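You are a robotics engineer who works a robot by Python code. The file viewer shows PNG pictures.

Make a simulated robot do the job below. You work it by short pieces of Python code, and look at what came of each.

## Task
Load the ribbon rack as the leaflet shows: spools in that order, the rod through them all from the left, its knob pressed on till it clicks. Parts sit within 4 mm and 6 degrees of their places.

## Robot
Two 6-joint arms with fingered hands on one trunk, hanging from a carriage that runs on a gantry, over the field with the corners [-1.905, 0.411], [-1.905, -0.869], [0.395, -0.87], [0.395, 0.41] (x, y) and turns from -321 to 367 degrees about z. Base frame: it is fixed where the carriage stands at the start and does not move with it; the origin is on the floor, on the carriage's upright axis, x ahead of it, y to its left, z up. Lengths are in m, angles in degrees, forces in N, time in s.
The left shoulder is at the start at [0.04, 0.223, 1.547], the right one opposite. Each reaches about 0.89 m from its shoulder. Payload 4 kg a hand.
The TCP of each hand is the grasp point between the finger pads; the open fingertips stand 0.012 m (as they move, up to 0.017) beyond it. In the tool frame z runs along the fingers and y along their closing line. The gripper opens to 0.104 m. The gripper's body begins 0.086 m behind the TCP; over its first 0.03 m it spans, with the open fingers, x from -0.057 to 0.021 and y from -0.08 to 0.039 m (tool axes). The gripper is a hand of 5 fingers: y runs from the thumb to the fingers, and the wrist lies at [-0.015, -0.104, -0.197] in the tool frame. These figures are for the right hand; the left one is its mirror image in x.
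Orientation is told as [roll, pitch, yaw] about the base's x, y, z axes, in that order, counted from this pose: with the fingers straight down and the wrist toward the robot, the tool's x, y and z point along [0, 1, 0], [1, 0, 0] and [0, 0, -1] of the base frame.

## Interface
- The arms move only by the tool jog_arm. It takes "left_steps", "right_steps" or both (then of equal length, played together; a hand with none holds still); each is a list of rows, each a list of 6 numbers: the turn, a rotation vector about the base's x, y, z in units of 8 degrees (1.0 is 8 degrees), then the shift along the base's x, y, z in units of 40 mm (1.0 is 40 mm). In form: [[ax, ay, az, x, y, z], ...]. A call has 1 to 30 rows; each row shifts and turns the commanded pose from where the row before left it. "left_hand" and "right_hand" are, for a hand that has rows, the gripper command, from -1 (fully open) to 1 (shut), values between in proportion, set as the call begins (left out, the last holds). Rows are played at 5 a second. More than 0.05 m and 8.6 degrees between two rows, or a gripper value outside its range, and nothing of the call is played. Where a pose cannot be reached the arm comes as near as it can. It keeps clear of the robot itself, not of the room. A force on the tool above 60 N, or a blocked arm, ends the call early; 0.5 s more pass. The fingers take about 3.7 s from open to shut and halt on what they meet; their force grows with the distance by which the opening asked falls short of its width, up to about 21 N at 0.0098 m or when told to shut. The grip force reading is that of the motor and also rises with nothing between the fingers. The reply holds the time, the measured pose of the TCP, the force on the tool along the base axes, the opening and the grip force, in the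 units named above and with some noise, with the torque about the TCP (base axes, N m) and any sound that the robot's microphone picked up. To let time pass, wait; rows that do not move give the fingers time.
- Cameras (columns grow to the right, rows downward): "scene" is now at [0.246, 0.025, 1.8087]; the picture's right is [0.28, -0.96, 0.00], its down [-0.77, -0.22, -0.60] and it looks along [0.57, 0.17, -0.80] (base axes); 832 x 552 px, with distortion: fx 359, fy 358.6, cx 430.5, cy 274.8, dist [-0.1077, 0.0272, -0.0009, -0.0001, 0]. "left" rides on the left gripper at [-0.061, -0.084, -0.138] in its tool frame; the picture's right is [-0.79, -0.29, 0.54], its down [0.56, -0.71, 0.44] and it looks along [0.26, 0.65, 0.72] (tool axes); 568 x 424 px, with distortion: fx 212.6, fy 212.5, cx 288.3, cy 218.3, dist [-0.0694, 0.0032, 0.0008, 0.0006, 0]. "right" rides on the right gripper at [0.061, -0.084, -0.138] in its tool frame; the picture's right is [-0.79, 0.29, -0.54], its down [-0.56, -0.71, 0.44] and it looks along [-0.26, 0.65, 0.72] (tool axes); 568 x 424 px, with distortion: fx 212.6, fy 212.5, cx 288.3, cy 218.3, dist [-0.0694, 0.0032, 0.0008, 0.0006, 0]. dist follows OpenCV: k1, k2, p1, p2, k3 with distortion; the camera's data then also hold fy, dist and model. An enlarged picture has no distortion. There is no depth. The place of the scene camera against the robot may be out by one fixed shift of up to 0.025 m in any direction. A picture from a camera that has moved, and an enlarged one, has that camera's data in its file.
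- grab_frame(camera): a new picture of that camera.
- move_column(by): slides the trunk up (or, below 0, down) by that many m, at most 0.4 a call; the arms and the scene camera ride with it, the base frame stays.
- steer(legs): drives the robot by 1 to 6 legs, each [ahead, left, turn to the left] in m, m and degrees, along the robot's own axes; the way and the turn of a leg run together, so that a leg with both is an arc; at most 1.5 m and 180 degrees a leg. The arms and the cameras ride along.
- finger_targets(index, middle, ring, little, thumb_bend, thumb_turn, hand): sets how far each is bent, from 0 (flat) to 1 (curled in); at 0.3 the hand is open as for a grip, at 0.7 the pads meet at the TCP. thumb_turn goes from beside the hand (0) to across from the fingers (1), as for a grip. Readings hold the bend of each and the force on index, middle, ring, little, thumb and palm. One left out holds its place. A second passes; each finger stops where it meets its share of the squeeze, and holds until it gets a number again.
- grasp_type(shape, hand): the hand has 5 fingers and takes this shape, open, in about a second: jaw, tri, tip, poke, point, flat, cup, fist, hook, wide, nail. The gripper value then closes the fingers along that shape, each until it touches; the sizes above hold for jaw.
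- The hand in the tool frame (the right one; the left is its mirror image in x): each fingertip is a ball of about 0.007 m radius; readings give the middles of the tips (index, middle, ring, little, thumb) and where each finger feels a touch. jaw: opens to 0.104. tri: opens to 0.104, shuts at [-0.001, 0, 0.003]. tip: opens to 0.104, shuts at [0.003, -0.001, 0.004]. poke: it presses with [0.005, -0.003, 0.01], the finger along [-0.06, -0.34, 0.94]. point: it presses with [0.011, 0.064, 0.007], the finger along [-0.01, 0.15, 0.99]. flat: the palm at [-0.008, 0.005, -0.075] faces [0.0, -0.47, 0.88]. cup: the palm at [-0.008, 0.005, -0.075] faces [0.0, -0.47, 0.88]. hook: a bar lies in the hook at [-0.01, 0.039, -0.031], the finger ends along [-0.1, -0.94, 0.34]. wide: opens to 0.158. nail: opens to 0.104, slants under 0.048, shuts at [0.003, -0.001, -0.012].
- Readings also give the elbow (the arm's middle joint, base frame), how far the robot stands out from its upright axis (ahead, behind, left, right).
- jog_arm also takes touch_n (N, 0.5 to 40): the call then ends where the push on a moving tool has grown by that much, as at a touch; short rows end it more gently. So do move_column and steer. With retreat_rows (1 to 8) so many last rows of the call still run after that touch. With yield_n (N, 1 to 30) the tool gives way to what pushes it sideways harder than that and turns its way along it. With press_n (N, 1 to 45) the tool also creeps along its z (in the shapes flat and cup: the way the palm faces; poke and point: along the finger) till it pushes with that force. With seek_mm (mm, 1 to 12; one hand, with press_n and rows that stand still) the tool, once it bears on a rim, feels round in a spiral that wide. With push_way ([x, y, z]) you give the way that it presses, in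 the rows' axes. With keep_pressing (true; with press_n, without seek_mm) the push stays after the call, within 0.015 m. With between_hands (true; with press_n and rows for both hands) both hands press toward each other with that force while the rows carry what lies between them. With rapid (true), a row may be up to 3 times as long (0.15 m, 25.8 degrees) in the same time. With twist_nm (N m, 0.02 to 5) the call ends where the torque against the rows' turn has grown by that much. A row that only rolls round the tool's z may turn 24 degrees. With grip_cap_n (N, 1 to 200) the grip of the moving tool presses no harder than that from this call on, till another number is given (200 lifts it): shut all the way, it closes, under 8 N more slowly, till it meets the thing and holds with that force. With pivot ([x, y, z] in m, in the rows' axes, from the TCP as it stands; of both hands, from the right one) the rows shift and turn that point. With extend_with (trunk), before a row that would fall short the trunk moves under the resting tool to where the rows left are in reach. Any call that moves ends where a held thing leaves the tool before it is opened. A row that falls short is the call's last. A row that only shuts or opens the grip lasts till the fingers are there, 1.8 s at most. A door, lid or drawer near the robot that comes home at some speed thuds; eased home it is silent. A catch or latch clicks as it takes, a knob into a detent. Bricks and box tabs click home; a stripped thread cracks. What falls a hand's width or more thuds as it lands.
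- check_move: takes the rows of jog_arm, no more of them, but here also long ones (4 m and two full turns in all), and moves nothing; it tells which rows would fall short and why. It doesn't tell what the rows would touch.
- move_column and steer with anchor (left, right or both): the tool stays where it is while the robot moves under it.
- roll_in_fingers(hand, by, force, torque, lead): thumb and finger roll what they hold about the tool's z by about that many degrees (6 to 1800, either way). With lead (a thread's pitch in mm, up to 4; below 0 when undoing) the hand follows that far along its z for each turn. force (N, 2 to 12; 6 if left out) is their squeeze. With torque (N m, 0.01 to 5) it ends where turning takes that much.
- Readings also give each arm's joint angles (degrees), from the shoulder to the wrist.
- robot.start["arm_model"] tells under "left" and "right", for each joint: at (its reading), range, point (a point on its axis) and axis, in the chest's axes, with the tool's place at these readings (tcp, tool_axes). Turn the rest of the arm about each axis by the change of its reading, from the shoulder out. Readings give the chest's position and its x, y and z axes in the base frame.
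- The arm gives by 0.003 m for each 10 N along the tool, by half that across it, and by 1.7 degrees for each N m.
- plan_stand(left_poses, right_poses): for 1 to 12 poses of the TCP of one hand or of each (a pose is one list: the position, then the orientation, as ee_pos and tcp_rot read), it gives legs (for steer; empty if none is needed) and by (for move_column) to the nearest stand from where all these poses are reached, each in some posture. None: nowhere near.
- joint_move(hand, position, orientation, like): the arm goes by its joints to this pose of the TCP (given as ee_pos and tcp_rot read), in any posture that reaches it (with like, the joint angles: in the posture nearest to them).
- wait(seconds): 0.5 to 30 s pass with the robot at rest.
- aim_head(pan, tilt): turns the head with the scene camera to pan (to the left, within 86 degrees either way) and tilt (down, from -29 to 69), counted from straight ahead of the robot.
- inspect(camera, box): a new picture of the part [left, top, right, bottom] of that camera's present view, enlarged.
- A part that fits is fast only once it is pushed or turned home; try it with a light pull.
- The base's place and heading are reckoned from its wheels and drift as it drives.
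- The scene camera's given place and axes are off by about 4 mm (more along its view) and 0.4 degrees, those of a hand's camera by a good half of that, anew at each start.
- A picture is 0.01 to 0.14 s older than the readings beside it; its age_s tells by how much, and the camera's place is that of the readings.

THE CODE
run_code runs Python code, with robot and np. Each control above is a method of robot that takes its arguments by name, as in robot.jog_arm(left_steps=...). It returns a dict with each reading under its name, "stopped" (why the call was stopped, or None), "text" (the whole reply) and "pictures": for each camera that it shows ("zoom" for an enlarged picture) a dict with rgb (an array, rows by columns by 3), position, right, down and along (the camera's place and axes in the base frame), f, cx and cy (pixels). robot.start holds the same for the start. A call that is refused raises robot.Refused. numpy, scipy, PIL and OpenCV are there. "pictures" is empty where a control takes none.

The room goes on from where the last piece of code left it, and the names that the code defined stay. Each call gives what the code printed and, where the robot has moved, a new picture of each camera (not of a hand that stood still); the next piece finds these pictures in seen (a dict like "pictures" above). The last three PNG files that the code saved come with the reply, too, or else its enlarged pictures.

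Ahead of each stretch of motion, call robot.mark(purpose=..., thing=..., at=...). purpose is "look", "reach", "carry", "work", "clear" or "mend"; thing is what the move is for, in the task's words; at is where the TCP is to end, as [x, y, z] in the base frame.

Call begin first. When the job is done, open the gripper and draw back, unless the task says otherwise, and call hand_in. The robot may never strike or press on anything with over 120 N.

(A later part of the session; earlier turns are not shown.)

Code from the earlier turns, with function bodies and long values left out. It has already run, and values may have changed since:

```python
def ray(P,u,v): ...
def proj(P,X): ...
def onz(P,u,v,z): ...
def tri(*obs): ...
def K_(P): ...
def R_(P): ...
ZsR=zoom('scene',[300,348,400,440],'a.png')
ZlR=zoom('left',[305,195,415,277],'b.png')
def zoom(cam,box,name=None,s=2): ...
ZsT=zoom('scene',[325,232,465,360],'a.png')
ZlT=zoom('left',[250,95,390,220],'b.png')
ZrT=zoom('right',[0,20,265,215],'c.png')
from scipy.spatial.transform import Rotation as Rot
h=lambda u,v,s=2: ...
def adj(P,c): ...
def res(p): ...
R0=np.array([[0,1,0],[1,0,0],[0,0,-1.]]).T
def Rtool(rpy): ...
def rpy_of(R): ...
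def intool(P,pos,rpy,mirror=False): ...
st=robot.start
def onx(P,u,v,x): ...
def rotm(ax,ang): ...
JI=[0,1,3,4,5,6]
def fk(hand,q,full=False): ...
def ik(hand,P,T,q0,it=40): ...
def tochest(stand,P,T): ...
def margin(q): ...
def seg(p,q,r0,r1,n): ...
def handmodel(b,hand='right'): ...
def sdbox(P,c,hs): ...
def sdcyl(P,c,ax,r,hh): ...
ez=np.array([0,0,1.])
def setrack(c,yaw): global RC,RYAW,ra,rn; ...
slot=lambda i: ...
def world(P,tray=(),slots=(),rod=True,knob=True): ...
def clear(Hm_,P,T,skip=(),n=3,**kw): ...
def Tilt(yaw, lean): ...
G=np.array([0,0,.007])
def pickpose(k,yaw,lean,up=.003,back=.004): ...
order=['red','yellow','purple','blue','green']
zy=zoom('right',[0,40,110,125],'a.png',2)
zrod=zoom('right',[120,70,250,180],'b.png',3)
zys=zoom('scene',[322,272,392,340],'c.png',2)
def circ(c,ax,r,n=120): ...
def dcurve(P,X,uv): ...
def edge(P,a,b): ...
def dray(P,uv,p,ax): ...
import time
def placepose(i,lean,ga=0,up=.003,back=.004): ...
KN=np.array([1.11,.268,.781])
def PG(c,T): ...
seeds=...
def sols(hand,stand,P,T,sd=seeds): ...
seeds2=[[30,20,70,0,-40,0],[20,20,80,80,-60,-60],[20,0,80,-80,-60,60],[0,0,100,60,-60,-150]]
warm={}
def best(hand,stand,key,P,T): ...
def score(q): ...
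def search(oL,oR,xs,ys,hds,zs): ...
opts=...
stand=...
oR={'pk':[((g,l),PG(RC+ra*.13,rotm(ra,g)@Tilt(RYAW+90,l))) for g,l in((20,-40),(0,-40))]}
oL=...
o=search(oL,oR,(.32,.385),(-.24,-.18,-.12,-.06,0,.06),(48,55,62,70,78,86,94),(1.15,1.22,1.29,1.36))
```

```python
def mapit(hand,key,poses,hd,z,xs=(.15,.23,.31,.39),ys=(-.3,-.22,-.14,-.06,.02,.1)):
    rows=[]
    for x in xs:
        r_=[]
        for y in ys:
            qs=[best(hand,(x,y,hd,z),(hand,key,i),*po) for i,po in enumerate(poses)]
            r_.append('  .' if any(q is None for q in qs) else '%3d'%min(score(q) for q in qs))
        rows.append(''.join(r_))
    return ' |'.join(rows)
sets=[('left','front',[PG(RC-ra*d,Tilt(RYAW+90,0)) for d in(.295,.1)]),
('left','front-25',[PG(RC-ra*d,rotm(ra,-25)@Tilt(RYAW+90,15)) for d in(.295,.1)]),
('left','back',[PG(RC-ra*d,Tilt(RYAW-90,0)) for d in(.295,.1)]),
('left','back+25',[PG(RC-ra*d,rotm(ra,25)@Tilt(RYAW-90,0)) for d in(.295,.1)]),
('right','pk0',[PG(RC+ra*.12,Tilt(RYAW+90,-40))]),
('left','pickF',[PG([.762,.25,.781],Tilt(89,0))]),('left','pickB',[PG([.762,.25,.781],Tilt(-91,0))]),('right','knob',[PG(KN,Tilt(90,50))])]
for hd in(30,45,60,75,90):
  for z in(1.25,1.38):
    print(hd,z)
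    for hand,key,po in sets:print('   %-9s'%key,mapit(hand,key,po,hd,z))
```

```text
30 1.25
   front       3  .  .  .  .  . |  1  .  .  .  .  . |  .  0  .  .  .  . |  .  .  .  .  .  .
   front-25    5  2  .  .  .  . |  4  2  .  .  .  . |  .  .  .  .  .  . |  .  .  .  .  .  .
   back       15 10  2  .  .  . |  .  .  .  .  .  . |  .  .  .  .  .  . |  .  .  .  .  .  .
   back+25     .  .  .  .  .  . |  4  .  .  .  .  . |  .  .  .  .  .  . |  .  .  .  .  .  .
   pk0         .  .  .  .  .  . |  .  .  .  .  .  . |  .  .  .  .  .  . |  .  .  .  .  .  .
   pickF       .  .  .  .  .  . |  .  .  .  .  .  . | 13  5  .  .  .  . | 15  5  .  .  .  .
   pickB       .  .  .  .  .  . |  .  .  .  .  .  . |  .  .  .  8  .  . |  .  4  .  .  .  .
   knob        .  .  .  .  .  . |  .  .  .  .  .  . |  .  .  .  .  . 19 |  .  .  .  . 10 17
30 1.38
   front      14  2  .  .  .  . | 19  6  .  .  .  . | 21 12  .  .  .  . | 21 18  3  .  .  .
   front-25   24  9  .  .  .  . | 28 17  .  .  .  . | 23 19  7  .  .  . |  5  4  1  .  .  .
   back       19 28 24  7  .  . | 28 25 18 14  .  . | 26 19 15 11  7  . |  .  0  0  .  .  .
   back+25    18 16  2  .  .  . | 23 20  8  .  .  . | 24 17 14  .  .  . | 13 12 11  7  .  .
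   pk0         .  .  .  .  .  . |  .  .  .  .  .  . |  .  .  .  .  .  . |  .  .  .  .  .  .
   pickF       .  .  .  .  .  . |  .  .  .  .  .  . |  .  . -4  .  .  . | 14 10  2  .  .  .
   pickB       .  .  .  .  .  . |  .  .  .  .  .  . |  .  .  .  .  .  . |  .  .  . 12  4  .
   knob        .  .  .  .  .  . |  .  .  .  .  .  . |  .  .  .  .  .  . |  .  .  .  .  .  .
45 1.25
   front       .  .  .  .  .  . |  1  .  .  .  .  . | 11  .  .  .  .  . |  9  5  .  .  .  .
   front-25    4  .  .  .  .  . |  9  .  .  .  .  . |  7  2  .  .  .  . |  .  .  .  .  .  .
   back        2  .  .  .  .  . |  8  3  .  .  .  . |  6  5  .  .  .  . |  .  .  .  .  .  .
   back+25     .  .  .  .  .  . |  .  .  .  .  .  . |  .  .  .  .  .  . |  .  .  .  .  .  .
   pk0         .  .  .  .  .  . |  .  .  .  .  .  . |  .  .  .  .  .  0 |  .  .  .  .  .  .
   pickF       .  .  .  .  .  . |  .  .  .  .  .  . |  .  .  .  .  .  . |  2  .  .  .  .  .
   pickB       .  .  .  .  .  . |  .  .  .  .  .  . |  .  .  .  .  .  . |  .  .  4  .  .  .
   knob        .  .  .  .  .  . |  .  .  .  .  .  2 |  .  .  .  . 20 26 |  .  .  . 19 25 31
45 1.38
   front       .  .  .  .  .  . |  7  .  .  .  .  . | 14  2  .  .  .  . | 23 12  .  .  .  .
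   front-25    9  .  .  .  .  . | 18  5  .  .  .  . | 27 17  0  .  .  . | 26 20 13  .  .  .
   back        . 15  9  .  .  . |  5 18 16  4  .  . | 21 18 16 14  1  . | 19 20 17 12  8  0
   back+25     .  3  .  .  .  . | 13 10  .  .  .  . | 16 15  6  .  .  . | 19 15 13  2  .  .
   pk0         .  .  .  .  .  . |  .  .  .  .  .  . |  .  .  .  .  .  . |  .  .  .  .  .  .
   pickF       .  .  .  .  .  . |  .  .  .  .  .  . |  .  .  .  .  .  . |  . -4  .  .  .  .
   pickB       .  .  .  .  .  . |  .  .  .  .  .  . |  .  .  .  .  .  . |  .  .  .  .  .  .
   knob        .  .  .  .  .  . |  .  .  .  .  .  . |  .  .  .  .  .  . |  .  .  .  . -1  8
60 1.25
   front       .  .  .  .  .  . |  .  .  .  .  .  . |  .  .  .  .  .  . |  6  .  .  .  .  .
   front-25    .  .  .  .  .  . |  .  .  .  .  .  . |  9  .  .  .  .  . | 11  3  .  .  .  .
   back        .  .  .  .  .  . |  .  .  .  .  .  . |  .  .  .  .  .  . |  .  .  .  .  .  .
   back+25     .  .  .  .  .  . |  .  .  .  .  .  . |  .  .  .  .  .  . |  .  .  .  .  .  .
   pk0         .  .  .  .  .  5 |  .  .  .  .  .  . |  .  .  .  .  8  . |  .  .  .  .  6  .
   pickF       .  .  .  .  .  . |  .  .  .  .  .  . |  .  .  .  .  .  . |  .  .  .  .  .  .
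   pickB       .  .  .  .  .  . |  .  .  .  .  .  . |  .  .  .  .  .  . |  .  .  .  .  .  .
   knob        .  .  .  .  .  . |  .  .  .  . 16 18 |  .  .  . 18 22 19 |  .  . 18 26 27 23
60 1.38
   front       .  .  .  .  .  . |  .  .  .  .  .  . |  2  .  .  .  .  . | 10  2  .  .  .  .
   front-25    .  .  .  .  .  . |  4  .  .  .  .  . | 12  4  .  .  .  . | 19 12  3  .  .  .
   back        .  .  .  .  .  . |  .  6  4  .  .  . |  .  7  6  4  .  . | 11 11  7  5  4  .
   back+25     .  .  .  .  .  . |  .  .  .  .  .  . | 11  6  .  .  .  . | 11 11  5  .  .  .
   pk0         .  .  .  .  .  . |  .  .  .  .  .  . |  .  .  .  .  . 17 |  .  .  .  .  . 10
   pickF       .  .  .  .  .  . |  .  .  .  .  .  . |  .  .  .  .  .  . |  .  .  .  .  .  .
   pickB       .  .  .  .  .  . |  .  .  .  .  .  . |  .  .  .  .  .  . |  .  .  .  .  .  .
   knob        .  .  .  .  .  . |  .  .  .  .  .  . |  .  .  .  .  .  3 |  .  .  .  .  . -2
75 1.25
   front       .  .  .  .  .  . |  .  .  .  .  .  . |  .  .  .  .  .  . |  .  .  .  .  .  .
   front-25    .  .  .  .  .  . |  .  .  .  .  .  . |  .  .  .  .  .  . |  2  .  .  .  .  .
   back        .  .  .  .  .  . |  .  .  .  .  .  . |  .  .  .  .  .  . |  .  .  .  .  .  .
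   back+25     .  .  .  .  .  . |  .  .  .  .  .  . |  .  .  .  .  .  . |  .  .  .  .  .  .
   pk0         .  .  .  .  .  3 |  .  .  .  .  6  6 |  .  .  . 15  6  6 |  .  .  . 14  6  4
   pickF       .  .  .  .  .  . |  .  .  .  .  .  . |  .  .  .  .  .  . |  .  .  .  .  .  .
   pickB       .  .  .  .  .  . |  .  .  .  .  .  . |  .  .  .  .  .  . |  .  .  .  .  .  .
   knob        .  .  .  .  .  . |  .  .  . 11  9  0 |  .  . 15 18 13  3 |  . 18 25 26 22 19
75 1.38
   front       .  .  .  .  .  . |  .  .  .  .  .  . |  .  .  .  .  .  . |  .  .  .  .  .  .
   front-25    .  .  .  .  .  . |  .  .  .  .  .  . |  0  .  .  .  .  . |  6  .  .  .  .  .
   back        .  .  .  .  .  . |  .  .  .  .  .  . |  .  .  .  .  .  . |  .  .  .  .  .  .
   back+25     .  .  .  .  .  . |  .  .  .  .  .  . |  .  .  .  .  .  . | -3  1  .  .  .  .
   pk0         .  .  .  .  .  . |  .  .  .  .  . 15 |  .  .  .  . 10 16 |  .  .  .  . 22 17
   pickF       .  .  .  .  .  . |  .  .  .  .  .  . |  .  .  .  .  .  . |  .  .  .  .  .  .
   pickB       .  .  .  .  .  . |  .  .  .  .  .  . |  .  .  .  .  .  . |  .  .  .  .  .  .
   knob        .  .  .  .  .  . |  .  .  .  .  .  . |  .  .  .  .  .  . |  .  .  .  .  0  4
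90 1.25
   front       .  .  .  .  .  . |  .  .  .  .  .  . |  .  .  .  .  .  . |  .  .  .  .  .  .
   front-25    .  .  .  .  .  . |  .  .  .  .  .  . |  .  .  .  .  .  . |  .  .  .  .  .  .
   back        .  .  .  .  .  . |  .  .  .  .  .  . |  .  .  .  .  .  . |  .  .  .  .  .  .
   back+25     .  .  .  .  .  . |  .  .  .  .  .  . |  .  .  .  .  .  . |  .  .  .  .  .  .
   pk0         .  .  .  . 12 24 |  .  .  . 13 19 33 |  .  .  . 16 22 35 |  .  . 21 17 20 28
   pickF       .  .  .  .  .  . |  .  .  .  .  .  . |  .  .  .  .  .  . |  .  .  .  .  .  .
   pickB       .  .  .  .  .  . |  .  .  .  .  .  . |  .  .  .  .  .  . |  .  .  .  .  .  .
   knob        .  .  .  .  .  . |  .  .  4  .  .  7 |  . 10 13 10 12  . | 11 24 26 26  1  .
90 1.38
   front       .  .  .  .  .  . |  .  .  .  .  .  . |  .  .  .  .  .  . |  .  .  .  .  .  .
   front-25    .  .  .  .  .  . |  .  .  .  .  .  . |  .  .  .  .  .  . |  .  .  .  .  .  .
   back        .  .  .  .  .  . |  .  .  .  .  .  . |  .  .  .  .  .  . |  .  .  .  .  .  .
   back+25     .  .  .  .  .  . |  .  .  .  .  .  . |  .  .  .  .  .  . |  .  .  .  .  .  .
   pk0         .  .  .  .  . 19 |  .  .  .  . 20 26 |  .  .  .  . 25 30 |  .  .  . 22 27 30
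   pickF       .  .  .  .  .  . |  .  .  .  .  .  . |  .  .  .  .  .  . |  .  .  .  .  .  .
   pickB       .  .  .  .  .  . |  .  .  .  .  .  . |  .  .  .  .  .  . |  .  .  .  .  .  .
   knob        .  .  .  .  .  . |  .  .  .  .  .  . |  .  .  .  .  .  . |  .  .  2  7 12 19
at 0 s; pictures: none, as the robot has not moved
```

```python
for hd in(86,94,102,110):
  for z in(1.2,1.28,1.36):
    print(hd,z,mapit('right','rin',[PG(RC-ra*d,Tilt(RYAW+90,0)) for d in(.295,.1)],hd,z,xs=(.05,.11,.17,.23),ys=(-.3,-.24,-.18,-.12,-.06)))
def frame(zdir,roll):
    z=np.array(zdir,float);z/=np.linalg.norm(z);y=ez-z*z[2];y/=np.linalg.norm(y);y=rotm(z,roll)@y;return np.c_[np.cross(y,z),y,z]
headp=RC-ra*.109
for stand in[(.385,-.03,80,1.32),(.385,-.05,86,1.3),(.385,0.0,75,1.35)]:
  print(stand,best('right',stand,'a',*PG(RC+ra*.12,Tilt(RYAW+90,-40))),best('right',stand,'b',*PG(KN,Tilt(90,50))))
  for yw in(44,25,5):
    for dn in(30,50):
      zd=np.array([np.cos(np.radians(yw))*np.cos(np.radians(dn)),np.sin(np.radians(yw))*np.cos(np.radians(dn)),-np.sin(np.radians(dn))])
      r_=[]
      for ro in(-120,-90,-60,-30,0,30,60,90,120):
        q=best('left',stand,('bs',ro),headp,frame(zd,ro));r_.append('  .' if q is None else '%3d'%score(q))
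      print('  ',yw,dn,''.join(r_))
```

```text
86 1.2  14 12  2  .  . | 10  7  3  .  . |  .  .  .  .  . |  .  .  .  .  .
86 1.28  26 22 13  5  . | 15 14 13  5  . |  2  .  .  .  . |  .  .  .  .  .
86 1.36  23 28 26 19 13 | 16 16 16 16 13 |  6  4  1  .  . |  .  .  .  .  .
94 1.2  17  6  .  .  . | 15  6  .  .  . | 10  4  .  .  . |  .  .  .  .  .
94 1.28  27 17  9  2  . | 26 16  8  1  . | 12  8  3  .  . |  .  .  .  .  .
94 1.36  37 30 22 16 12 | 26 25 21 15 11 | 14 12  9  6  3 |  4  0  .  .  .
102 1.2  11  .  .  .  . | 10  0  .  .  . | 12  2  .  .  . |  5  .  .  .  .
102 1.28  21 13  7  .  . | 20 11  4  .  . | 22 13  5  0  . |  9  2  .  .  .
102 1.36  34 26 19 15  7 | 33 25 18 13 10 | 24 21 17 12  7 | 12  7  1  .  .
110 1.2   .  .  .  .  . |  6  .  .  .  . |  5  .  .  .  . |  9  1  .  .  .
110 1.28  19  .  .  .  . | 16  8  .  .  . | 16  8  2  .  . | 19 11  2  .  .
110 1.36  31 24 14 -4  . | 29 22 16 12  3 | 29 22 16 12  9 | 21 15  8  0  .
(0.385, -0.03, 80, 1.32) [ 31.6309   3.6697  59.4911  55.322  -95.5587 -38.4722] [ -9.7365  35.8765  65.4753 -37.4746 -16.8141  25.3317]
   44 30   .  .  .  . 16 18 16  7  .
   44 50   .  .  .  .  .  5  4  .  .
   25 30   .  .  5 17 22 23 20 13  0
   25 50   .  .  .  0 10 13 10  0  .
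   5 30   .  . 14 22 25 22  8  .  .
   5 50   .  .  . 11 17 16  0  .  .
(0.385, -0.05, 86, 1.3) [ 28.7611  10.3643  66.7581  61.6595 -95.4212 -32.4431] [-18.8699  43.2973  70.3529 -36.8754 -21.8142  37.5182]
   44 30   .  .  .  4 10 13 10  2  .
   44 50   .  .  .  .  .  .  .  .  .
   25 30   .  .  . 11 17 18 15  5  .
   25 50   .  .  .  .  4  7  4  .  .
   5 30   .  .  8 17 20 16  1  .  .
   5 50   .  .  .  5 11 11  .  .  .
(0.385, 0.0, 75, 1.35) [ 31.9447  -0.8801  53.4264  50.8541 -94.0367 -44.6642] [ -4.2353  32.2227  55.657  -59.1821  -8.3027  40.0895]
   44 30   .  .  .  .  . 21 19 11  .
   44 50   .  .  .  .  5  9  8  0  .
   25 30   .  . 12  . 25 26 24 10  0
   25 50   .  .  .  5 14 17 14  4  .
   5 30   .  3 18 26 28 26 14  3  .
   5 50   .  .  2 15 21 20  7  .  .
at 0 s; pictures: none, as the robot has not moved
```

```python
def plist(P,T):return [float(x) for x in np.r_[P,rpy_of(T)]]
PS=[pickpose('red',100,50),placepose(0,-40),pickpose('yellow',148,50),placepose(1,-40),pickpose('purple',30,-44),placepose(4,46),pickpose('blue',20,-44),pickpose('green',-20,-44),placepose(2,46),PG([.762,.25,.781],Tilt(89,0))]
r=robot.plan_stand(right_poses=[plist(*p) for p in PS]);print(r)
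for stand in[(.27,-.2,97,1.21),(.31,-.23,102,1.22),(.33,-.24,104,1.24)]:
    print(stand)
    for i,(P,T) in enumerate(PS):
        print(i,np.round(best('right',stand,('z',i),P,T)),np.round(best('right',stand,('z',i),P+ez*.09,T)))
print(ik('left',np.array([.352,.40,-.11]),R0,[0,50,126,18,-70,36]))
```

```text
{'stopped': None, 'text': 'legs: [[0.3, 0.3, 0.0], [0.0, 0.0, 60.0]]\nby: -0.2', 'legs': [[0.3, 0.3, 0.0], [0.0, 0.0, 60.0]], 'by': -0.2, 'pictures': {}}
(0.27, -0.2, 97, 1.21)
0 [ 27.  37.  43.  -2. -24. -22.] [ 23.  44.  63.   7. -40. -24.]
1 [ 21.  28.  89.  78. -93. -12.] [ 25.  33.  98.  85. -97.   0.]
2 [ 11.  38.  80.  55. -36. -83.] [ 10.  46.  92.  51. -43. -69.]
3 [ 26.  28.  81.  78. -95. -16.] [ 29.  33.  91.  84. -98.  -4.]
Traceback (most recent call last):
  File "code23", line 7, in <module>
    print(i,np.round(best('right',stand,('z',i),P,T)),np.round(best('right',stand,('z',i),P+ez*.09,T)))
                                                      ~~~~~~~~^^^^^^^^^^^^^^^^^^^^^^^^^^^^^^^^^^^^^^^^
TypeError: loop of ufunc does not support argument 0 of type NoneType which has no callable rint method
at 0 s; pictures: scene
```

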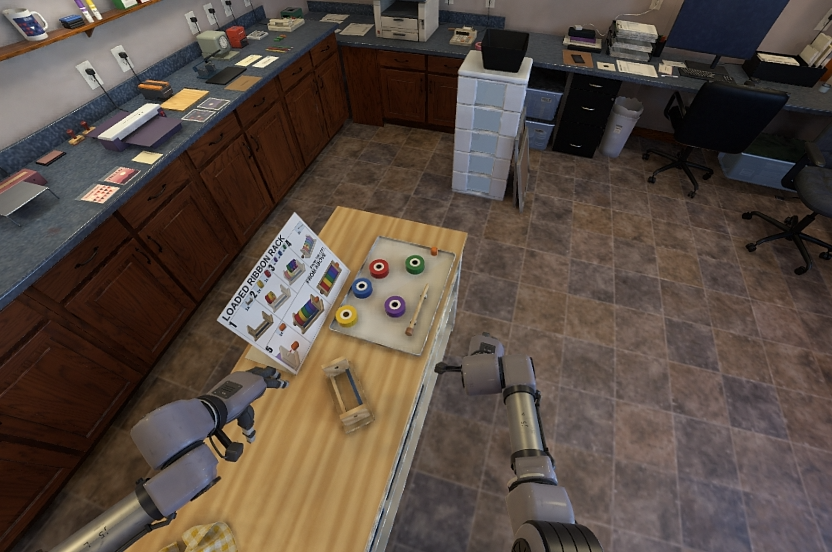

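```python
def allsol(stand,P,T,hand='right'):
    return [np.round(q).astype(int).tolist() for q in sols(hand,stand,P,T,sd=seeds+seeds2+[[0,30,70,0,-40,110],[-20,60,80,120,-30,0],[-20,60,80,-30,-30,150]]) if q[4]<5]
for stand in[(.25,-.18,94,1.21),(.31,-.23,101,1.22),(.34,-.25,104,1.24)]:
    print(stand)
    for yw in(25,30,60,70):
        P,T=pickpose('purple',yw,-44);print(' purple',yw,allsol(stand,P,T),allsol(stand,P+ez*.08,T))
    for i in(0,5,6,7,8,9):
        P,T=PS[i];print(i,allsol(stand,P,T),allsol(stand,P+ez*.08,T))
print(ik('left',np.array([.352,.40,-.11]),R0,[0,50,126,18,-70,36]))
```

```text
(0.25, -0.18, 94, 1.21)
 purple 25 [[-24, 55, 87, -3, -22, 129]] []
 purple 30 [[-24, 57, 85, 3, -17, 123]] []
 purple 60 [[-9, 65, 71, 117, -30, -2]] [[-27, 88, 77, 156, -22, -16]]
 purple 70 [[4, 61, 57, 116, -49, -15]] [[-9, 76, 70, 131, -41, -9]]
0 [[29, 36, 42, 2, -23, -29]] [[25, 42, 60, 8, -38, -29]]
5 [[4, 4, 111, -1, -59, -54]] [[11, 4, 120, 0, -74, -55]]
6 [[19, 38, 58, 16, -30, 82]] [[16, 45, 72, 20, -42, 87]]
7 [[3, 48, 59, -7, -46, 138]] [[-6, 59, 75, 5, -57, 140]]
8 [[-1, -7, 118, -8, -60, -60]] [[7, -9, 126, -9, -76, -62]]
9 [] []
(0.31, -0.23, 101, 1.22)
 purple 25 [[-27, 54, 89, -12, -28, 141]] []
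 purple 30 [[-28, 56, 86, -11, -22, 140]] []
 purple 60 [[-20, 69, 78, 119, -16, 6]] []
 purple 70 [[-9, 65, 66, 125, -35, -12]] [[-28, 87, 73, 162, -27, -24]]
0 [[25, 37, 44, -9, -25, -12]] [[20, 43, 62, 2, -40, -17]]
5 [[7, 2, 104, -9, -56, -47]] [[13, 3, 113, -7, -71, -49]]
6 [[15, 39, 58, 6, -30, 98]] [[11, 46, 74, 12, -42, 100]]
7 [[-4, 49, 65, -7, -53, 148]] [[-16, 64, 81, 7, -62, 154]]
8 [[3, -8, 110, -16, -57, -51]] [[9, -10, 119, -16, -72, -56]]
9 [] []
(0.34, -0.25, 104, 1.24)
 purple 25 [[-24, 49, 87, -15, -30, 141]] []
 purple 30 [[-26, 51, 85, -14, -24, 140]] []
 purple 60 [[-22, 66, 80, 107, -12, 17]] []
 purple 70 [[-11, 64, 67, 125, -31, -11]] [[-30, 85, 74, 164, -23, -26]]
0 [[24, 36, 39, -17, -23, -3]] [[19, 42, 60, -3, -39, -11]]
5 [[8, 2, 99, -13, -52, -43]] [[13, 2, 109, -11, -67, -46]]
6 [[14, 37, 55, 0, -28, 104]] [[9, 45, 72, 7, -41, 105]]
7 [[-5, 47, 64, -10, -54, 152]] [[-17, 61, 81, 4, -64, 156]]
8 [[4, -8, 104, -21, -53, -46]] [[9, -10, 114, -20, -67, -51]]
9 [[-34, 65, 108, 23, -37, 55], [-62, 96, 99, -21, -20, 129]] []
(array([  34.0985,   64.8107,  144.    ,   77.4285, -113.3695,   51.1095]), np.float64(0.06251916920875258))
at 0 s; pictures: none, as the robot has not moved
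```

```python
def sc2(hand,stand,key,P,T,up=.09):
    q=best(hand,stand,(key,0),P,T)
    if q is None:return None
    q2=best(hand,stand,(key,1),P+ez*up,T)
    if q2 is None:return None
    return min(score(q),score(q2))
def search2(oR,xs,ys,hds,zs):
    outl=[]
    for x in xs:
      for y in ys:
        for hd in hds:
          for z in zs:
            stand=(x,y,hd,z);ms=[];ok=True
            for n,op in oR.items():
                b=[(round(s_),yy) for yy,po in op for s_ in [sc2('right',stand,(n,yy),*po)] if s_ is not None]
                if not b or max(b)[0]<5: ok=False;break
                ms.append(max(b))
            if ok:outl.append((min(m[0] for m in ms),stand,ms))
    outl.sort(key=lambda a:-a[0]);return outl
opts={'pg':[(g,placepose(2,46,g)) for g in(0,)],'red':[(y,pickpose('red',y,50)) for y in(100,)],
'py':[(0,placepose(1,-40))],
'green':[(y,pickpose('green',y,-44)) for y in(-20,45)],'yellow':[(148,pickpose('yellow',148,50))],
'purple':[(y,pickpose('purple',y,-44)) for y in(30,45,60)],
'blue':[(y,pickpose('blue',y,-44)) for y in(10,25)],'rod':[(0,PG([.762,.25,.781],Tilt(89,0)))]}
t0=time.time()
o=search2(opts,(.17,.24,.31),(-.14,-.06,.02,.1,.18,.26,.34),(45,55,65,75,85,95),(1.25,1.31,1.37))
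print(time.time()-t0,list(opts));[print(x) for x in o[:25]]
```

```text
9.910824060440063 ['pg', 'red', 'py', 'green', 'yellow', 'purple', 'blue', 'rod']
at 0 s; pictures: none, as the robot has not moved
```

```python
def mp(n,hd,z,xs,ys):
    rows=[]
    for x in xs:
        r_=''
        for y in ys:
            b=[s_ for yy,po in opts[n] for s_ in [sc2('right',(x,y,hd,z),(n,yy),*po,up=.07)] if s_ is not None]
            r_+='%3d'%max(b) if b else '  .'
        rows.append(r_)
    return ' |'.join(rows)
xs=(.15,.23,.31,.385);ys=(-.2,-.12,-.04,.04,.12,.2,.3)
for hd,z in[(60,1.36),(75,1.3),(75,1.38),(85,1.25),(85,1.33),(95,1.27),(95,1.34),(105,1.32)]:
    print(hd,z)
    for n in opts:print('  %-7s'%n,mp(n,hd,z,xs,ys))
```

```text
60 1.36
  pg        .  .  1  6 13  7  3 |  .  .  .  .  .  3  0 |  .  .  .  .  .  .  . |  .  .  .  .  .  .  .
  red       .  .  .  .  .  . 15 |  .  .  .  .  8 11  7 |  .  .  .  0 10 11  5 |  .  .  .  5 11 12  5
  py        .  .  .  .  .  1 11 |  .  .  5  .  .  . 10 |  .  .  4  .  .  .  0 |  .  .  .  .  .  .  .
  green     .  .  .  .  .  .  . |  .  .  .  .  0  .  . |  .  . -2 16 17 14  . |  .  . 23 24 31 33  .
  yellow    .  .  .  . 27 28 21 |  .  .  . 31 38 39 26 |  .  . 18 23 29 31 24 |  .  .  9 12 17 25 18
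  purple    .  .  . 19 27 21  . |  .  . 24 34 34 28  . |  . 21 34 43 43 34  . | 10 26 35 42 39 24  .
  blue      .  .  .  .  5 13 24 |  .  .  .  2 21 21 15 |  .  .  . 18 21 19 12 |  .  .  9 19 21 19 11
  rod       . 18 42 50 45 24  . | 13 29 36 39 32 18  . | 16 21 27 29 21 18  . |  7  9 15 22 14 11  .
75 1.3
  pg       12 13 16  6  0  .  . |  .  .  .  .  .  .  . |  .  .  .  .  .  .  . |  .  .  .  .  .  .  .
  red       .  .  .  9  9  2  . |  .  .  5 12 10  .  . |  .  . 14 18 16 10  . |  . 11 20 23 22 17  .
  py        .  0  4 10 19 22  . |  .  6  4  7 16 11  . |  .  7  1  0  5  3  . |  .  7  0  .  .  .  .
  green     .  .  .  .  4  .  . |  .  . 21 23 13  .  . |  . 24 34 30  7  .  . | 15 37 37 30 12  .  .
  yellow    .  . 36 37 22  .  . |  . 31 38 34 22 -4  . |  3 30 34 33 23 12  . | 18 20 23 27 17 10  3
  purple    . 23 22 25  .  .  . | 21 32 36  4  .  .  . | 30 41 33 13  .  .  . | 40 39 32 15  .  .  .
  blue      .  .  . 21 17  3  . |  .  . 19 19 16  8  . |  . 15 22 25 22 16  . |  . 21 27 28 26 21  .
  rod      37 50 40  .  .  .  . | 42 41 30  .  .  .  . | 34 32 20 16  .  .  . | 23 26 14  6  .  .  .
75 1.38
  pg       14 15 18 20 13  9  . |  2  0  0  1  5  6  . |  .  .  .  .  .  .  . |  .  .  .  .  .  .  .
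  red       .  .  .  .  .  .  . |  .  .  .  0 -1  .  . |  .  .  .  .  .  .  . |  .  .  1  5  5  5 11
  py        .  . 10 11 18 26 21 |  .  . 10 11 16 23 16 |  . 14 10  8 10 17  9 |  .  9  9  6  4  5  7
  green     .  .  .  .  .  .  . |  .  .  .  .  .  .  . |  .  .  9 12  0  .  . |  . 10 18 22  5  .  .
  yellow    .  .  . 22 24  .  . |  .  . 30 32 25 11  . |  . 17 31 30 26 16  . |  . 21 23 27 27 21  7
  purple    .  .  . 12  .  .  . |  . 14 26 18  .  .  . |  9 24 35 26  .  .  . | 20 34 31 21  7  .  .
  blue      .  .  .  .  3  0  . |  .  .  . 12  9  2  . |  .  .  7 10  7  0  . |  .  .  9 12 11  9  .
  rod       . 37 38 24 -2  .  . | 36 43 39 27  2  .  . | 32 37 33 26 12  .  . | 23 26 27 20 15  .  .
85 1.25
  pg       25 18  5  .  .  .  . |  7  4  0  .  .  .  . |  .  .  .  .  .  .  . |  .  .  .  .  .  .  .
  red       .  . 11  9  .  .  . |  . 10 17 15  .  .  . |  . 21 26 25  .  .  . | 18 29 33 33 21  .  .
  py        .  8 17 31  .  .  . |  9  9 17 20 10  .  . | 10  7 10 13  1  .  . | 11  5  2  1  .  .  .
  green     .  . 17  3  .  .  . |  . 29 23  .  .  .  . | 29 35 16  .  .  .  . | 38 35 22  .  .  .  .
  yellow    . 38 29  .  .  .  . | 30 36 29  7  .  .  . | 36 37 32 22  .  .  . | 29 32 27 15  8  .  .
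  purple   22 26  .  .  .  .  . | 29 32  .  .  .  .  . | 37 22  .  .  .  .  . | 35 29 21  .  .  .  .
  blue      .  . 20 14  .  .  . |  . 22 26 23  .  .  . | 18 31 34 32  .  .  . | 29 36 39 29 22  .  .
  rod      49  .  .  .  .  .  . | 41  .  .  .  .  .  . | 31 19  .  .  .  .  . | 26 12  4  .  .  .  .
85 1.33
  pg       24 26 17 10  8  .  . | 10  8  6  4  0  .  . |  .  .  .  .  .  .  . |  .  .  .  .  .  .  .
  red       .  .  .  4  .  .  . |  .  .  .  .  .  7  . |  .  .  9 10 10 10  . |  . 11 17 19 18 15  .
  py        . 12 17 26 31  .  . |  . 14 18 26 20 12  . | 10 14 14 19 13  4  . | 19 14 10  9 10  2  .
  green     .  .  .  .  .  .  . |  .  . 17  5  .  .  . |  . 23 18  3  .  .  . | 20 25 19  8  .  .  .
  yellow    .  . 31 17  .  .  . |  . 31 26 15 -3  .  . | 21 29 26 20  9 -1  . | 24 28 28 25 18  8  .
  purple    . 14  0  .  .  .  . | 13 18  2  .  .  .  . | 24 26 10  .  .  .  . | 31 25  9  .  .  .  .
  blue      .  .  0 12 -2  .  . |  .  . 11  9  .  .  . |  . 12 18 19 16  .  . | -6 20 25 25 23  4  .
  rod      42 33  .  .  .  .  . | 44 37  .  .  .  .  . | 42 30 23  .  .  .  . | 35 24 15 10  .  .  .
95 1.27
  pg       27 15  7  .  .  .  . | 22 14  3  .  .  .  . |  4  .  .  .  .  .  . |  .  .  .  .  .  .  .
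  red       .  .  3  .  .  .  . |  .  7  9  .  .  .  . |  7 19 22  .  .  .  . | 21 29 31 20  .  .  .
  py       13 23 37  .  .  .  . | 17 26 31  .  .  .  . | 17 22 23 10  .  .  . | 17 17 20  6  .  .  .
  green     .  .  3  .  .  .  . |  1 16  .  .  .  .  . | 27  8  .  .  .  .  . | 26 12  .  .  .  .  .
  yellow    . 24  .  .  .  .  . | 29 21  0  .  .  .  . | 28 24 15  .  .  .  . | 30 29 24 16  1  .  .
  purple    9  .  .  .  .  .  . | 20  .  .  .  .  .  . | 15  .  .  .  .  .  . | 24 18  .  .  .  .  .
  blue      .  7  8  .  .  .  . | -5 18 19  .  .  .  . | 22 29 30  .  .  .  . | 31 36 38 17  .  .  .
  rod       .  .  .  .  .  .  . |  .  .  .  .  .  .  . | 15  .  .  .  .  .  . |  4  .  .  .  .  .  .
95 1.34
  pg       28 26 18  9  .  .  . | 22 20 15  8  3  .  . |  7  1  .  .  .  .  . |  .  .  .  .  .  .  .
  red       .  .  .  .  .  .  . |  .  .  .  .  9  .  . |  . -1  8 12 10  .  . | -9 14 19 22 15  .  .
  py        . 23 32  .  .  .  . | 17 26 35 27  .  .  . | 22 25 32 20 10  4  . | 23 22 23 17  7  0  .
  green     .  .  .  .  .  .  . |  .  .  .  .  .  .  . |  4 11  .  .  .  .  . | 16 12  0  .  .  .  .
  yellow    .  6  .  .  .  .  . |  . 21  8  .  .  .  . | 22 19 12  2  .  .  . | 21 20 17 10  2  .  .
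  purple    .  .  .  .  .  .  . | 14  .  .  .  .  .  . | 22  .  .  .  .  .  . | 18  8  .  .  .  .  .
  blue      .  . -2  .  .  .  . |  .  .  4  .  .  .  . |  . 14 18  8  .  .  . | 12 23 26 19  1  .  .
  rod      26  .  .  .  .  .  . | 30  .  .  .  .  .  . | 37 20  .  .  .  .  . | 32 22 11  .  .  .  .
105 1.32
  pg       26 22  6  .  .  .  . | 28 18 11  7  .  .  . | 18 11  0  .  .  .  . |  3  .  .  .  .  .  .
  red       .  .  .  .  .  .  . |  .  .  0  .  .  .  . |  .  9 16  .  .  .  . | 14 23 27  2  .  .  .
  py       19 36  .  .  .  .  . | 30 42  .  .  .  .  . | 32 39 24 13  .  .  . | 30 35 20  9  0  .  .
  green     .  .  .  .  .  .  . |  .  .  .  .  .  .  . |  8  .  .  .  .  .  . |  7  .  .  .  .  .  .
  yellow    .  .  .  .  .  .  . | 16 -1  .  .  .  .  . | 14  6  .  .  .  .  . | 16 11  4  5  .  .  .
  purple    .  .  .  .  .  .  . |  .  .  .  .  .  .  . |  .  .  .  .  .  .  . | 13  .  .  .  .  .  .
  blue      .  .  .  .  .  .  . |  .  3  .  .  .  .  . | 13 20  .  .  .  .  . | 25 25 10  .  .  .  .
  rod       .  .  .  .  .  .  . |  .  .  .  .  .  .  . |  .  .  .  .  .  .  . | 20  .  .  .  .  .  .
at 0 s; pictures: none, as the robot has not moved
```

```python
HoL=handmodel([.36,.36,.0,.0,.36],'left')
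okY={}
for j,k in enumerate(order):
    if j<2:continue
    okY[k]=[(yaw,c) for yaw in range(-90,181,10) for c in [clear(HoL,*pickpose(k,yaw,44),skip=('i2','m2','t2'),tray=order[j+1:],slots=(0,1),n=1)[0][0]] if c>4]
    print(k,okY[k])
def search3(hand,oR,xs,ys,hds,zs,thr=5):
    outl=[]
    for x in xs:
      for y in ys:
        for hd in hds:
          for z in zs:
            stand=(x,y,hd,z);ms=[];ok=True
            for n,op in oR.items():
                b=[(round(s_),yy) for yy,po in op for s_ in [sc2(hand,stand,(hand,n,yy),*po,up=0 if n[:2]=='in' else .075)] if s_ is not None]
                if n[:2] in('in','ro'):ms.append(max(b) if b else None);continue
                if not b or max(b)[0]<thr: ok=False;break
                ms.append(max(b))
            if ok:outl.append((min(m[0] for m,n in zip(ms,oR) if n[:2] not in('in','ro')),stand,ms))
    outl.sort(key=lambda a:-a[0]);return outl
def placeL(i,lean=46,ga=0,up=.003,back=.004):
    T=rotm(ra,ga)@Tilt(RYAW-90,-lean);return slot(i)-ra*up+rotm(ra,ga)@ez*back-T@G,T
oL={'pg':[(0,placeL(2))],'green':[(y,pickpose('green',y,44)) for y,c in okY['green'] if 30<=y<=120][::2],'pp':[(0,placeL(4))],
'blue':[(y,pickpose('blue',y,44)) for y,c in okY['blue']][::1],'purple':[(y,pickpose('purple',y,44)) for y,c in okY['purple'] if y<=120][::2],
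'rodF':[(0,PG([.762,.25,.781],Tilt(89,0)))],'inF':[(0,PG(RC-ra*.295,Tilt(RYAW+90,0)))],'inF1':[(0,PG(RC-ra*.1,Tilt(RYAW+90,0)))],
'rodB':[(0,PG([.762,.25,.781],Tilt(-91,0)))],'inB':[(0,PG(RC-ra*.295,Tilt(RYAW-90,0)))],'inB1':[(0,PG(RC-ra*.1,Tilt(RYAW-90,0)))]}
t0=time.time()
o=search3('left',oL,(.25,.32,.385),(-.28,-.2,-.12,-.04,.04,.12),(-20,-10,0,10,20,30),(1.27,1.33,1.39))
print(time.time()-t0,list(oL));[print(x) for x in o[:25]]
```

```text
purple [(-50, 12.4), (-40, 12.4), (-30, 12.4), (-20, 12.4), (-10, 11.3), (0, 5.6), (70, 12.4), (80, 9.5), (90, 7.7), (100, 7.4), (110, 8.8), (120, 10.8), (130, 12.4), (140, 12.4), (150, 10.7), (160, 4.3)]
blue [(-90, 4.1), (-80, 4.2), (140, 8.4), (150, 12.7), (160, 12.9), (170, 12.9), (180, 12.9)]
green [(-40, 6.1), (-30, 6.7), (0, 6.3), (10, 11.5), (20, 13.2), (30, 13.2), (40, 13.2), (50, 13.2), (60, 13.2), (70, 13.2), (80, 13.2), (90, 13.2), (100, 13.2), (110, 13.2), (120, 13.2), (130, 13.2), (140, 13.2), (150, 10.0)]
11.958479166030884 ['pg', 'green', 'pp', 'blue', 'purple', 'rodF', 'inF', 'inF1', 'rodB', 'inB', 'inB1']
at 0 s; pictures: none, as the robot has not moved
```

```python
fw=np.array([0,1,0.])
tests={'pg':(placepose(2,46),ez*.07-rn*.02),'pp':(placepose(4,46),ez*.06),'red':(pickpose('red',100,50),ez*.06),'py':(placepose(1,-40),ez*.07),'green':(pickpose('green',-20,-44),ez*.06),
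'yellow':(pickpose('yellow',148,50),ez*.07),'purple':(pickpose('purple',28,-44),ez*.05),'blue':(pickpose('blue',20,-44),ez*.06),'rod':(PG([.762,.25,.781],Tilt(89,0)),ez*.04)}
outl=[]
for x in(.26,.28,.3,.32,.34):
  for y in(-.28,-.25,-.22,-.19,-.16):
    for hd in(92,95,98,101,104):
      for z in(1.2,1.23,1.26,1.29):
        ms=[]
        for n,((P,T),d) in tests.items():
            qs=[best('right',(x,y,hd,z),(n,i),P+d*i,T) for i in(0,1)]
            if any(q is None for q in qs):break
            ms.append(round(min(score(q) for q in qs)))
            if ms[-1]<8:break
        else:outl.append((min(ms),(x,y,hd,z),ms))
outl.sort(key=lambda a:-a[0]);print(list(tests));[print(x) for x in outl[:10]]
SA=outl[0][1]
def rowsbetween(poses):
    o=[]
    for (P0,T0),(P1,T1) in zip(poses[:-1],poses[1:]):
        o.append([float(v) for v in np.r_[np.degrees(Rot.from_matrix(T1@T0.T).as_rotvec())/8,(P1-P0)/.04]])
    return o
My=np.diag([1,-1,1.]);Mx=np.diag([-1,1,1.])
q0=np.array([st['left_joint angles'][j] for j in JI])
for n,((P,T),d) in tests.items():
    qa=best('right',SA,(n,1),P+d,T);qb=best('right',SA,(n,0),P,T)
    path=[fk('left',q0+(qa-q0)*t) for t in np.linspace(0,1,20)]+[fk('left',qb)]
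    print(n,np.round(qa),np.round(qb),robot.check_move(left_steps=rowsbetween(path))['text'])
```

```text
['pg', 'pp', 'red', 'py', 'green', 'yellow', 'purple', 'blue', 'rod']
(12, (0.34, -0.28, 101, 1.2), [13, 22, 12, 17, 31, 33, 29, 27, 31])
(9, (0.26, -0.16, 92, 1.26), [11, 21, 9, 16, 31, 30, 13, 18, 21])
(9, (0.3, -0.22, 95, 1.23), [9, 18, 12, 15, 33, 33, 23, 23, 15])
(9, (0.34, -0.22, 101, 1.26), [9, 19, 17, 23, 20, 25, 20, 21, 22])
(9, (0.34, -0.22, 104, 1.29), [14, 24, 9, 28, 14, 20, 14, 15, 20])
(8, (0.26, -0.19, 92, 1.23), [12, 21, 8, 13, 33, 34, 19, 22, 29])
(8, (0.28, -0.22, 92, 1.2), [8, 17, 10, 11, 37, 38, 27, 26, 16])
(8, (0.32, -0.19, 98, 1.29), [8, 18, 8, 22, 20, 24, 13, 15, 32])
pg [ 16. -10. 112. -18. -71. -55.] [ 12. -10. 101. -20. -58. -50.] every row is in reach
left fingertips at the last pose, as now bent (base frame): [[0.636, 0.246, 1.169], [0.645, 0.258, 1.183], [0.651, 0.268, 1.201], [0.65, 0.274, 1.231], [0.541, 0.315, 1.178]]
pp [ 21.  -1. 102. -11. -67. -50.] [ 17.  -1.  95. -12. -57. -48.] every row is in reach
left fingertips at the last pose, as now bent (base frame): [[0.667, 0.295, 1.169], [0.676, 0.307, 1.183], [0.683, 0.317, 1.201], [0.682, 0.322, 1.231], [0.573, 0.364, 1.178]]
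red [ 34.  36.  49.  -6. -37. -21.] [ 38.  32.  32. -16. -24. -14.] every row is in reach
left fingertips at the last pose, as now bent (base frame): [[0.641, 0.743, 1.125], [0.641, 0.757, 1.14], [0.641, 0.767, 1.159], [0.637, 0.769, 1.189], [0.523, 0.747, 1.134]]
py [ 40.  23.  75.  72. -98.  -9.] [ 38.  21.  66.  69. -93. -19.] every row is in reach
left fingertips at the last pose, as now bent (base frame): [[0.626, 0.23, 1.184], [0.635, 0.243, 1.17], [0.645, 0.259, 1.159], [0.658, 0.286, 1.158], [0.532, 0.302, 1.178]]
green [  4.  51.  73.  -3. -66. 139.] [  7.  44.  62. -11. -57. 141.] every row is in reach
left fingertips at the last pose, as now bent (base frame): [[0.425, 0.838, 1.141], [0.413, 0.831, 1.126], [0.397, 0.822, 1.114], [0.374, 0.803, 1.11], [0.478, 0.733, 1.134]]
yellow [ 22.  34.  82.  40. -46. -72.] [ 22.  31.  72.  43. -38. -80.] every row is in reach
left fingertips at the last pose, as now bent (base frame): [[0.685, 0.496, 1.124], [0.696, 0.505, 1.139], [0.703, 0.512, 1.158], [0.702, 0.516, 1.188], [0.609, 0.585, 1.133]]
purple [-20.  59.  97.   4. -38. 127.] [-14.  48.  89.   2. -34. 118.] every row is in reach
left fingertips at the last pose, as now bent (base frame): [[0.518, 0.656, 1.14], [0.505, 0.662, 1.125], [0.488, 0.667, 1.113], [0.458, 0.672, 1.11], [0.476, 0.547, 1.133]]
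blue [ 24.  38.  63.   7. -43.  92.] [ 26.  34.  51.   2. -32.  93.] every row is in reach
left fingertips at the last pose, as now bent (base frame): [[0.637, 0.723, 1.141], [0.623, 0.726, 1.126], [0.605, 0.729, 1.114], [0.575, 0.729, 1.11], [0.61, 0.609, 1.134]]
rod [-39.  89. 112.  27. -33.  73.] [-17.  57. 109.  33. -52.  36.] left hand would fall short: row 14 (row 14: the arm can't take that pose from this posture; short by 0.006 m and 1.0 degrees; another posture of the arm reaches the last pose; with extend_with the robot looks for a place from which the rows are in reach)
left fingertips at the last pose, as now bent (base frame): [[0.498, 0.517, 1.131], [0.495, 0.538, 1.13], [0.49, 0.558, 1.134], [0.482, 0.581, 1.152], [0.382, 0.503, 1.133]]
at 0 s; pictures: scene
```

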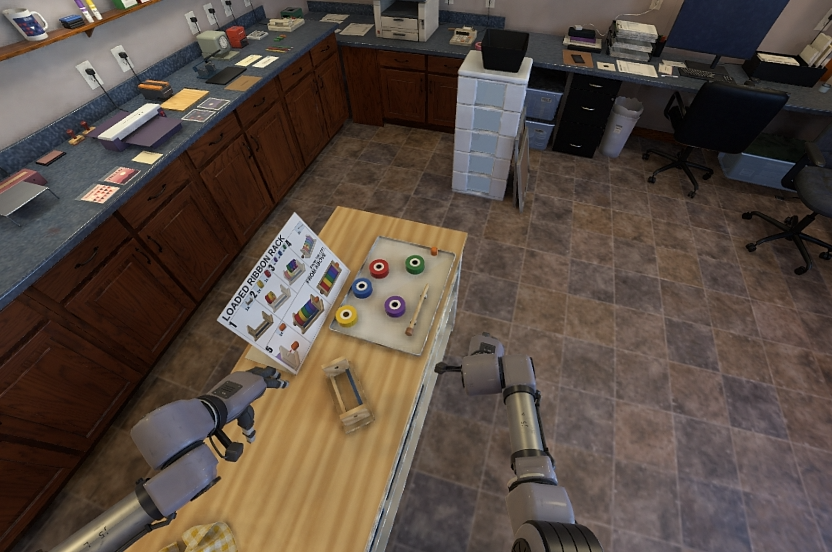

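```python
SA=(.335,-.262,101,1.21)
P,T=pickpose('red',100,50)
Ppre=P+ez*.075+np.array([-.03,-.01,0])
qpre=best('right',SA,('red',1),Ppre,T);print(qpre)
p,t=tochest(SA,Ppre,T);p=p+[0,0,1.547]
def q7(q):return [float(v) for v in(q[0],q[1],0,q[2],q[3],q[4],q[5])]
def brief(r,hand='right'):
    global LAST
    LAST=r
    print('stopped:',r['stopped'],'t',r['time'])
    for k in('ee_pos','tcp_rot','force','moment','grip_width','bend','finger forces','joint angles'):print('  ',k,r.get(hand+'_'+k))
    print('   base',r['robot x, y, heading'],r['chest position'])
    for l in r['text'].split('\n'):
        if not(l.startswith(('left_','right_','time','trunk','robot x','stands','chest','head'))) or 'touch' in l or 'mean' in l:print('   >',l)
robot.mark(purpose='reach',thing='red spool',at=[float(v) for v in P])
r=robot.joint_move(hand='right',position=[float(v) for v in p],orientation=[float(v) for v in rpy_of(t)],like=q7(qpre));brief(r)
def leg_to(cur,tgt):
    th=np.radians(tgt[2]-cur[2]);d=rotm(ez,-cur[2])[:2,:2]@(np.array(tgt[:2])-cur[:2])
    V=np.eye(2) if abs(th)<1e-4 else np.array([[np.sin(th),-(1-np.cos(th))],[1-np.cos(th),np.sin(th)]])/th
    v=np.linalg.solve(V,d);return [float(v[0]),float(v[1]),float(np.degrees(th))]
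leg=leg_to(np.zeros(3),SA);print(leg)
if r['stopped'] is None:
    r=robot.steer(legs=[leg]);brief(r)
    r=robot.aim_head(pan=-42,tilt=52);brief(r)
```

```text
[ 23.6001  37.2072  64.9578  -5.485  -45.4028 -15.8811]
stopped: None t 3.9
   ee_pos [0.5593, -0.7183, 1.2018]
   tcp_rot [-50.0, -0.1, -1.1]
   force [-1.1, -0.1, -0.3]
   moment [0.01, -0.03, 0.03]
   grip_width 0.1039
   bend [0.3, 0.3, 0.3, 0.3, 0.3, 0.98]
   finger forces [0.0, 0.1, 0.0, 0.1, 0.1, 0.1]
   joint angles [23.6, 37.3, 0.0, 65.1, -5.5, -45.5, -15.8]
   base [0.0031, -0.0014, 0.3] [-0.0, 0.0007, 1.5474]
[0.012474056782913547, -0.4856255549223862, 101.0]
stopped: None t 8.7
   ee_pos [0.9001, 0.4668, 1.2007]
   tcp_rot [-50.1, 0.0, 103.5]
   force [-0.7, -0.4, -0.2]
   moment [0.0, -0.01, -0.02]
   grip_width 0.1039
   bend [0.3, 0.3, 0.3, 0.3, 0.3, 0.98]
   finger forces [0.0, 0.0, 0.0, 0.1, 0.1, 0.1]
   joint angles [23.5, 37.2, 0.0, 65.1, -5.6, -45.4, -15.8]
   base [0.3439, -0.2545, 104.3] [0.3455, -0.2546, 1.5473]
   > cut short: leg 1
stopped: None t 10.4
   ee_pos [0.9002, 0.4666, 1.2005]
   tcp_rot [-50.1, -0.1, 103.5]
   force [-0.2, -0.6, 0.6]
   moment [0.02, 0.02, -0.01]
   grip_width 0.1039
   bend [0.3, 0.3, 0.3, 0.3, 0.3, 0.98]
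   finger forces [0.0, 0.1, 0.0, 0.0, 0.1, 0.0]
   joint angles [23.5, 37.2, 0.0, 65.1, -5.6, -45.4, -15.8]
   base [0.344, -0.2546, 104.3] [0.3456, -0.2547, 1.5473]
at 10 s; pictures: scene, right, left
```

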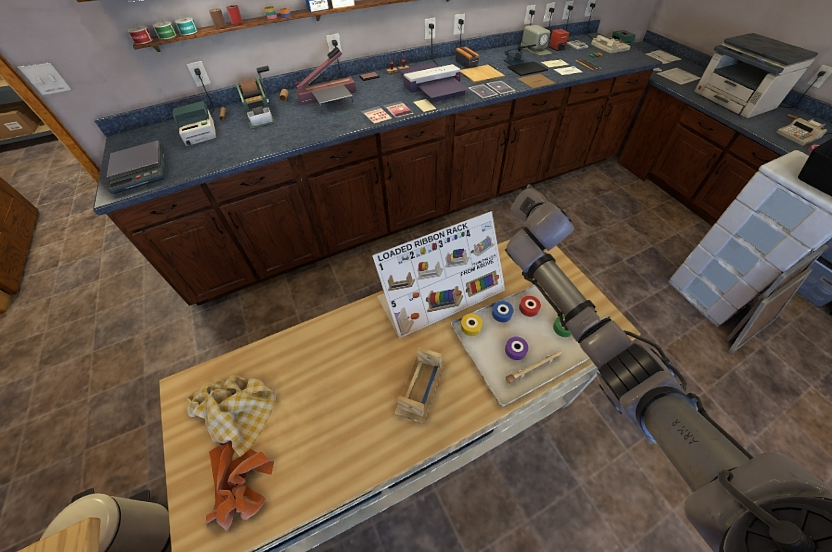

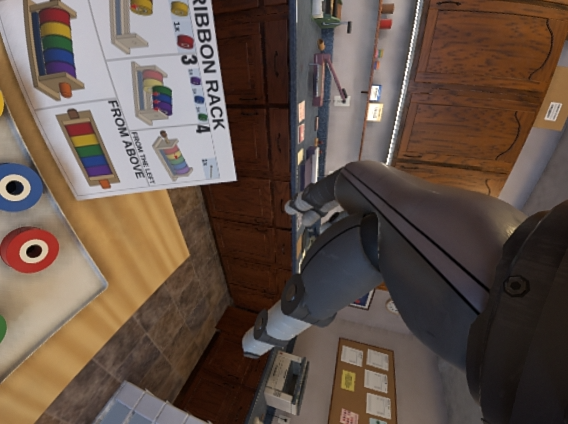

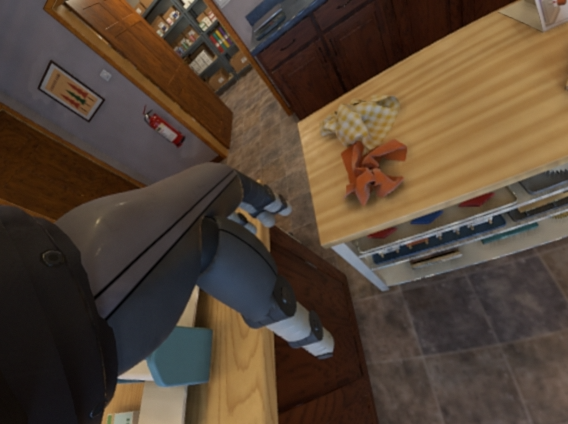

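```python
print(LAST['left_ee_pos'],LAST['left_elbow'],LAST['chest axes'])
Sc=seen['scene'];Lc=seen['left']
print(tri((Sc,98,519),(Lc,268,222)))
for z in(.72,.76,.9):print(z,onz(Sc,98,519,z),onz(Lc,270,260,z),onz(Lc,277,420,z),onz(Lc,210,380,z))
print(onz(Sc,160,380,.762),onz(Lc,321,245,.762))
def Z(cam,box,name=None,s=2):
    z=zoom(cam,box,name,s);z['cam']=cam;z['stand']=STAND;z['hd']=np.degrees(np.arctan2(LAST['chest axes'][0][1],LAST['chest axes'][0][0]));return z
for z_,c in[(ZsR,'scene'),(ZsT,'scene'),(zys,'scene'),(ZlR,'left'),(ZlT,'left'),(ZrT,'right'),(zy,'right'),(zrod,'right')]:z_['cam']=c;z_['stand']=0;z_['hd']=0
STAND=1
s1R=Z('scene',[375,345,465,428],'a.png');s1T=Z('scene',[445,285,585,405],'b.png');r1T=Z('right',[0,150,110,300],'c.png')
```

```text
[-0.1288, -0.0127, 1.1065] [-0.1093, -0.4347, 1.3476] [[-0.2482, 0.9687, 0.0], [-0.9687, -0.2482, 0.0], [0.0, 0.0, 1.0]]
(array([-0.5232,  0.4529,  0.6031]), [1.8, 1.8])
0.72 [-0.4408  0.4075  0.72  ] [-0.4328  0.2047  0.72  ] [-0.4343 -0.2042  0.72  ] [-0.6796 -0.1187  0.72  ]
0.76 [-0.4119  0.3919  0.76  ] [-0.4035  0.1831  0.76  ] [-0.4049 -0.1947  0.76  ] [-0.6316 -0.1157  0.76  ]
0.9 [-0.3105  0.3371  0.9   ] [-0.3012  0.1077  0.9   ] [-0.3022 -0.1614  0.9   ] [-0.4637 -0.1051  0.9   ]
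[-0.2328  0.727   0.762 ] [-0.2326  0.1732  0.762 ]
at 10 s; pictures: a.png, b.png, c.png
```

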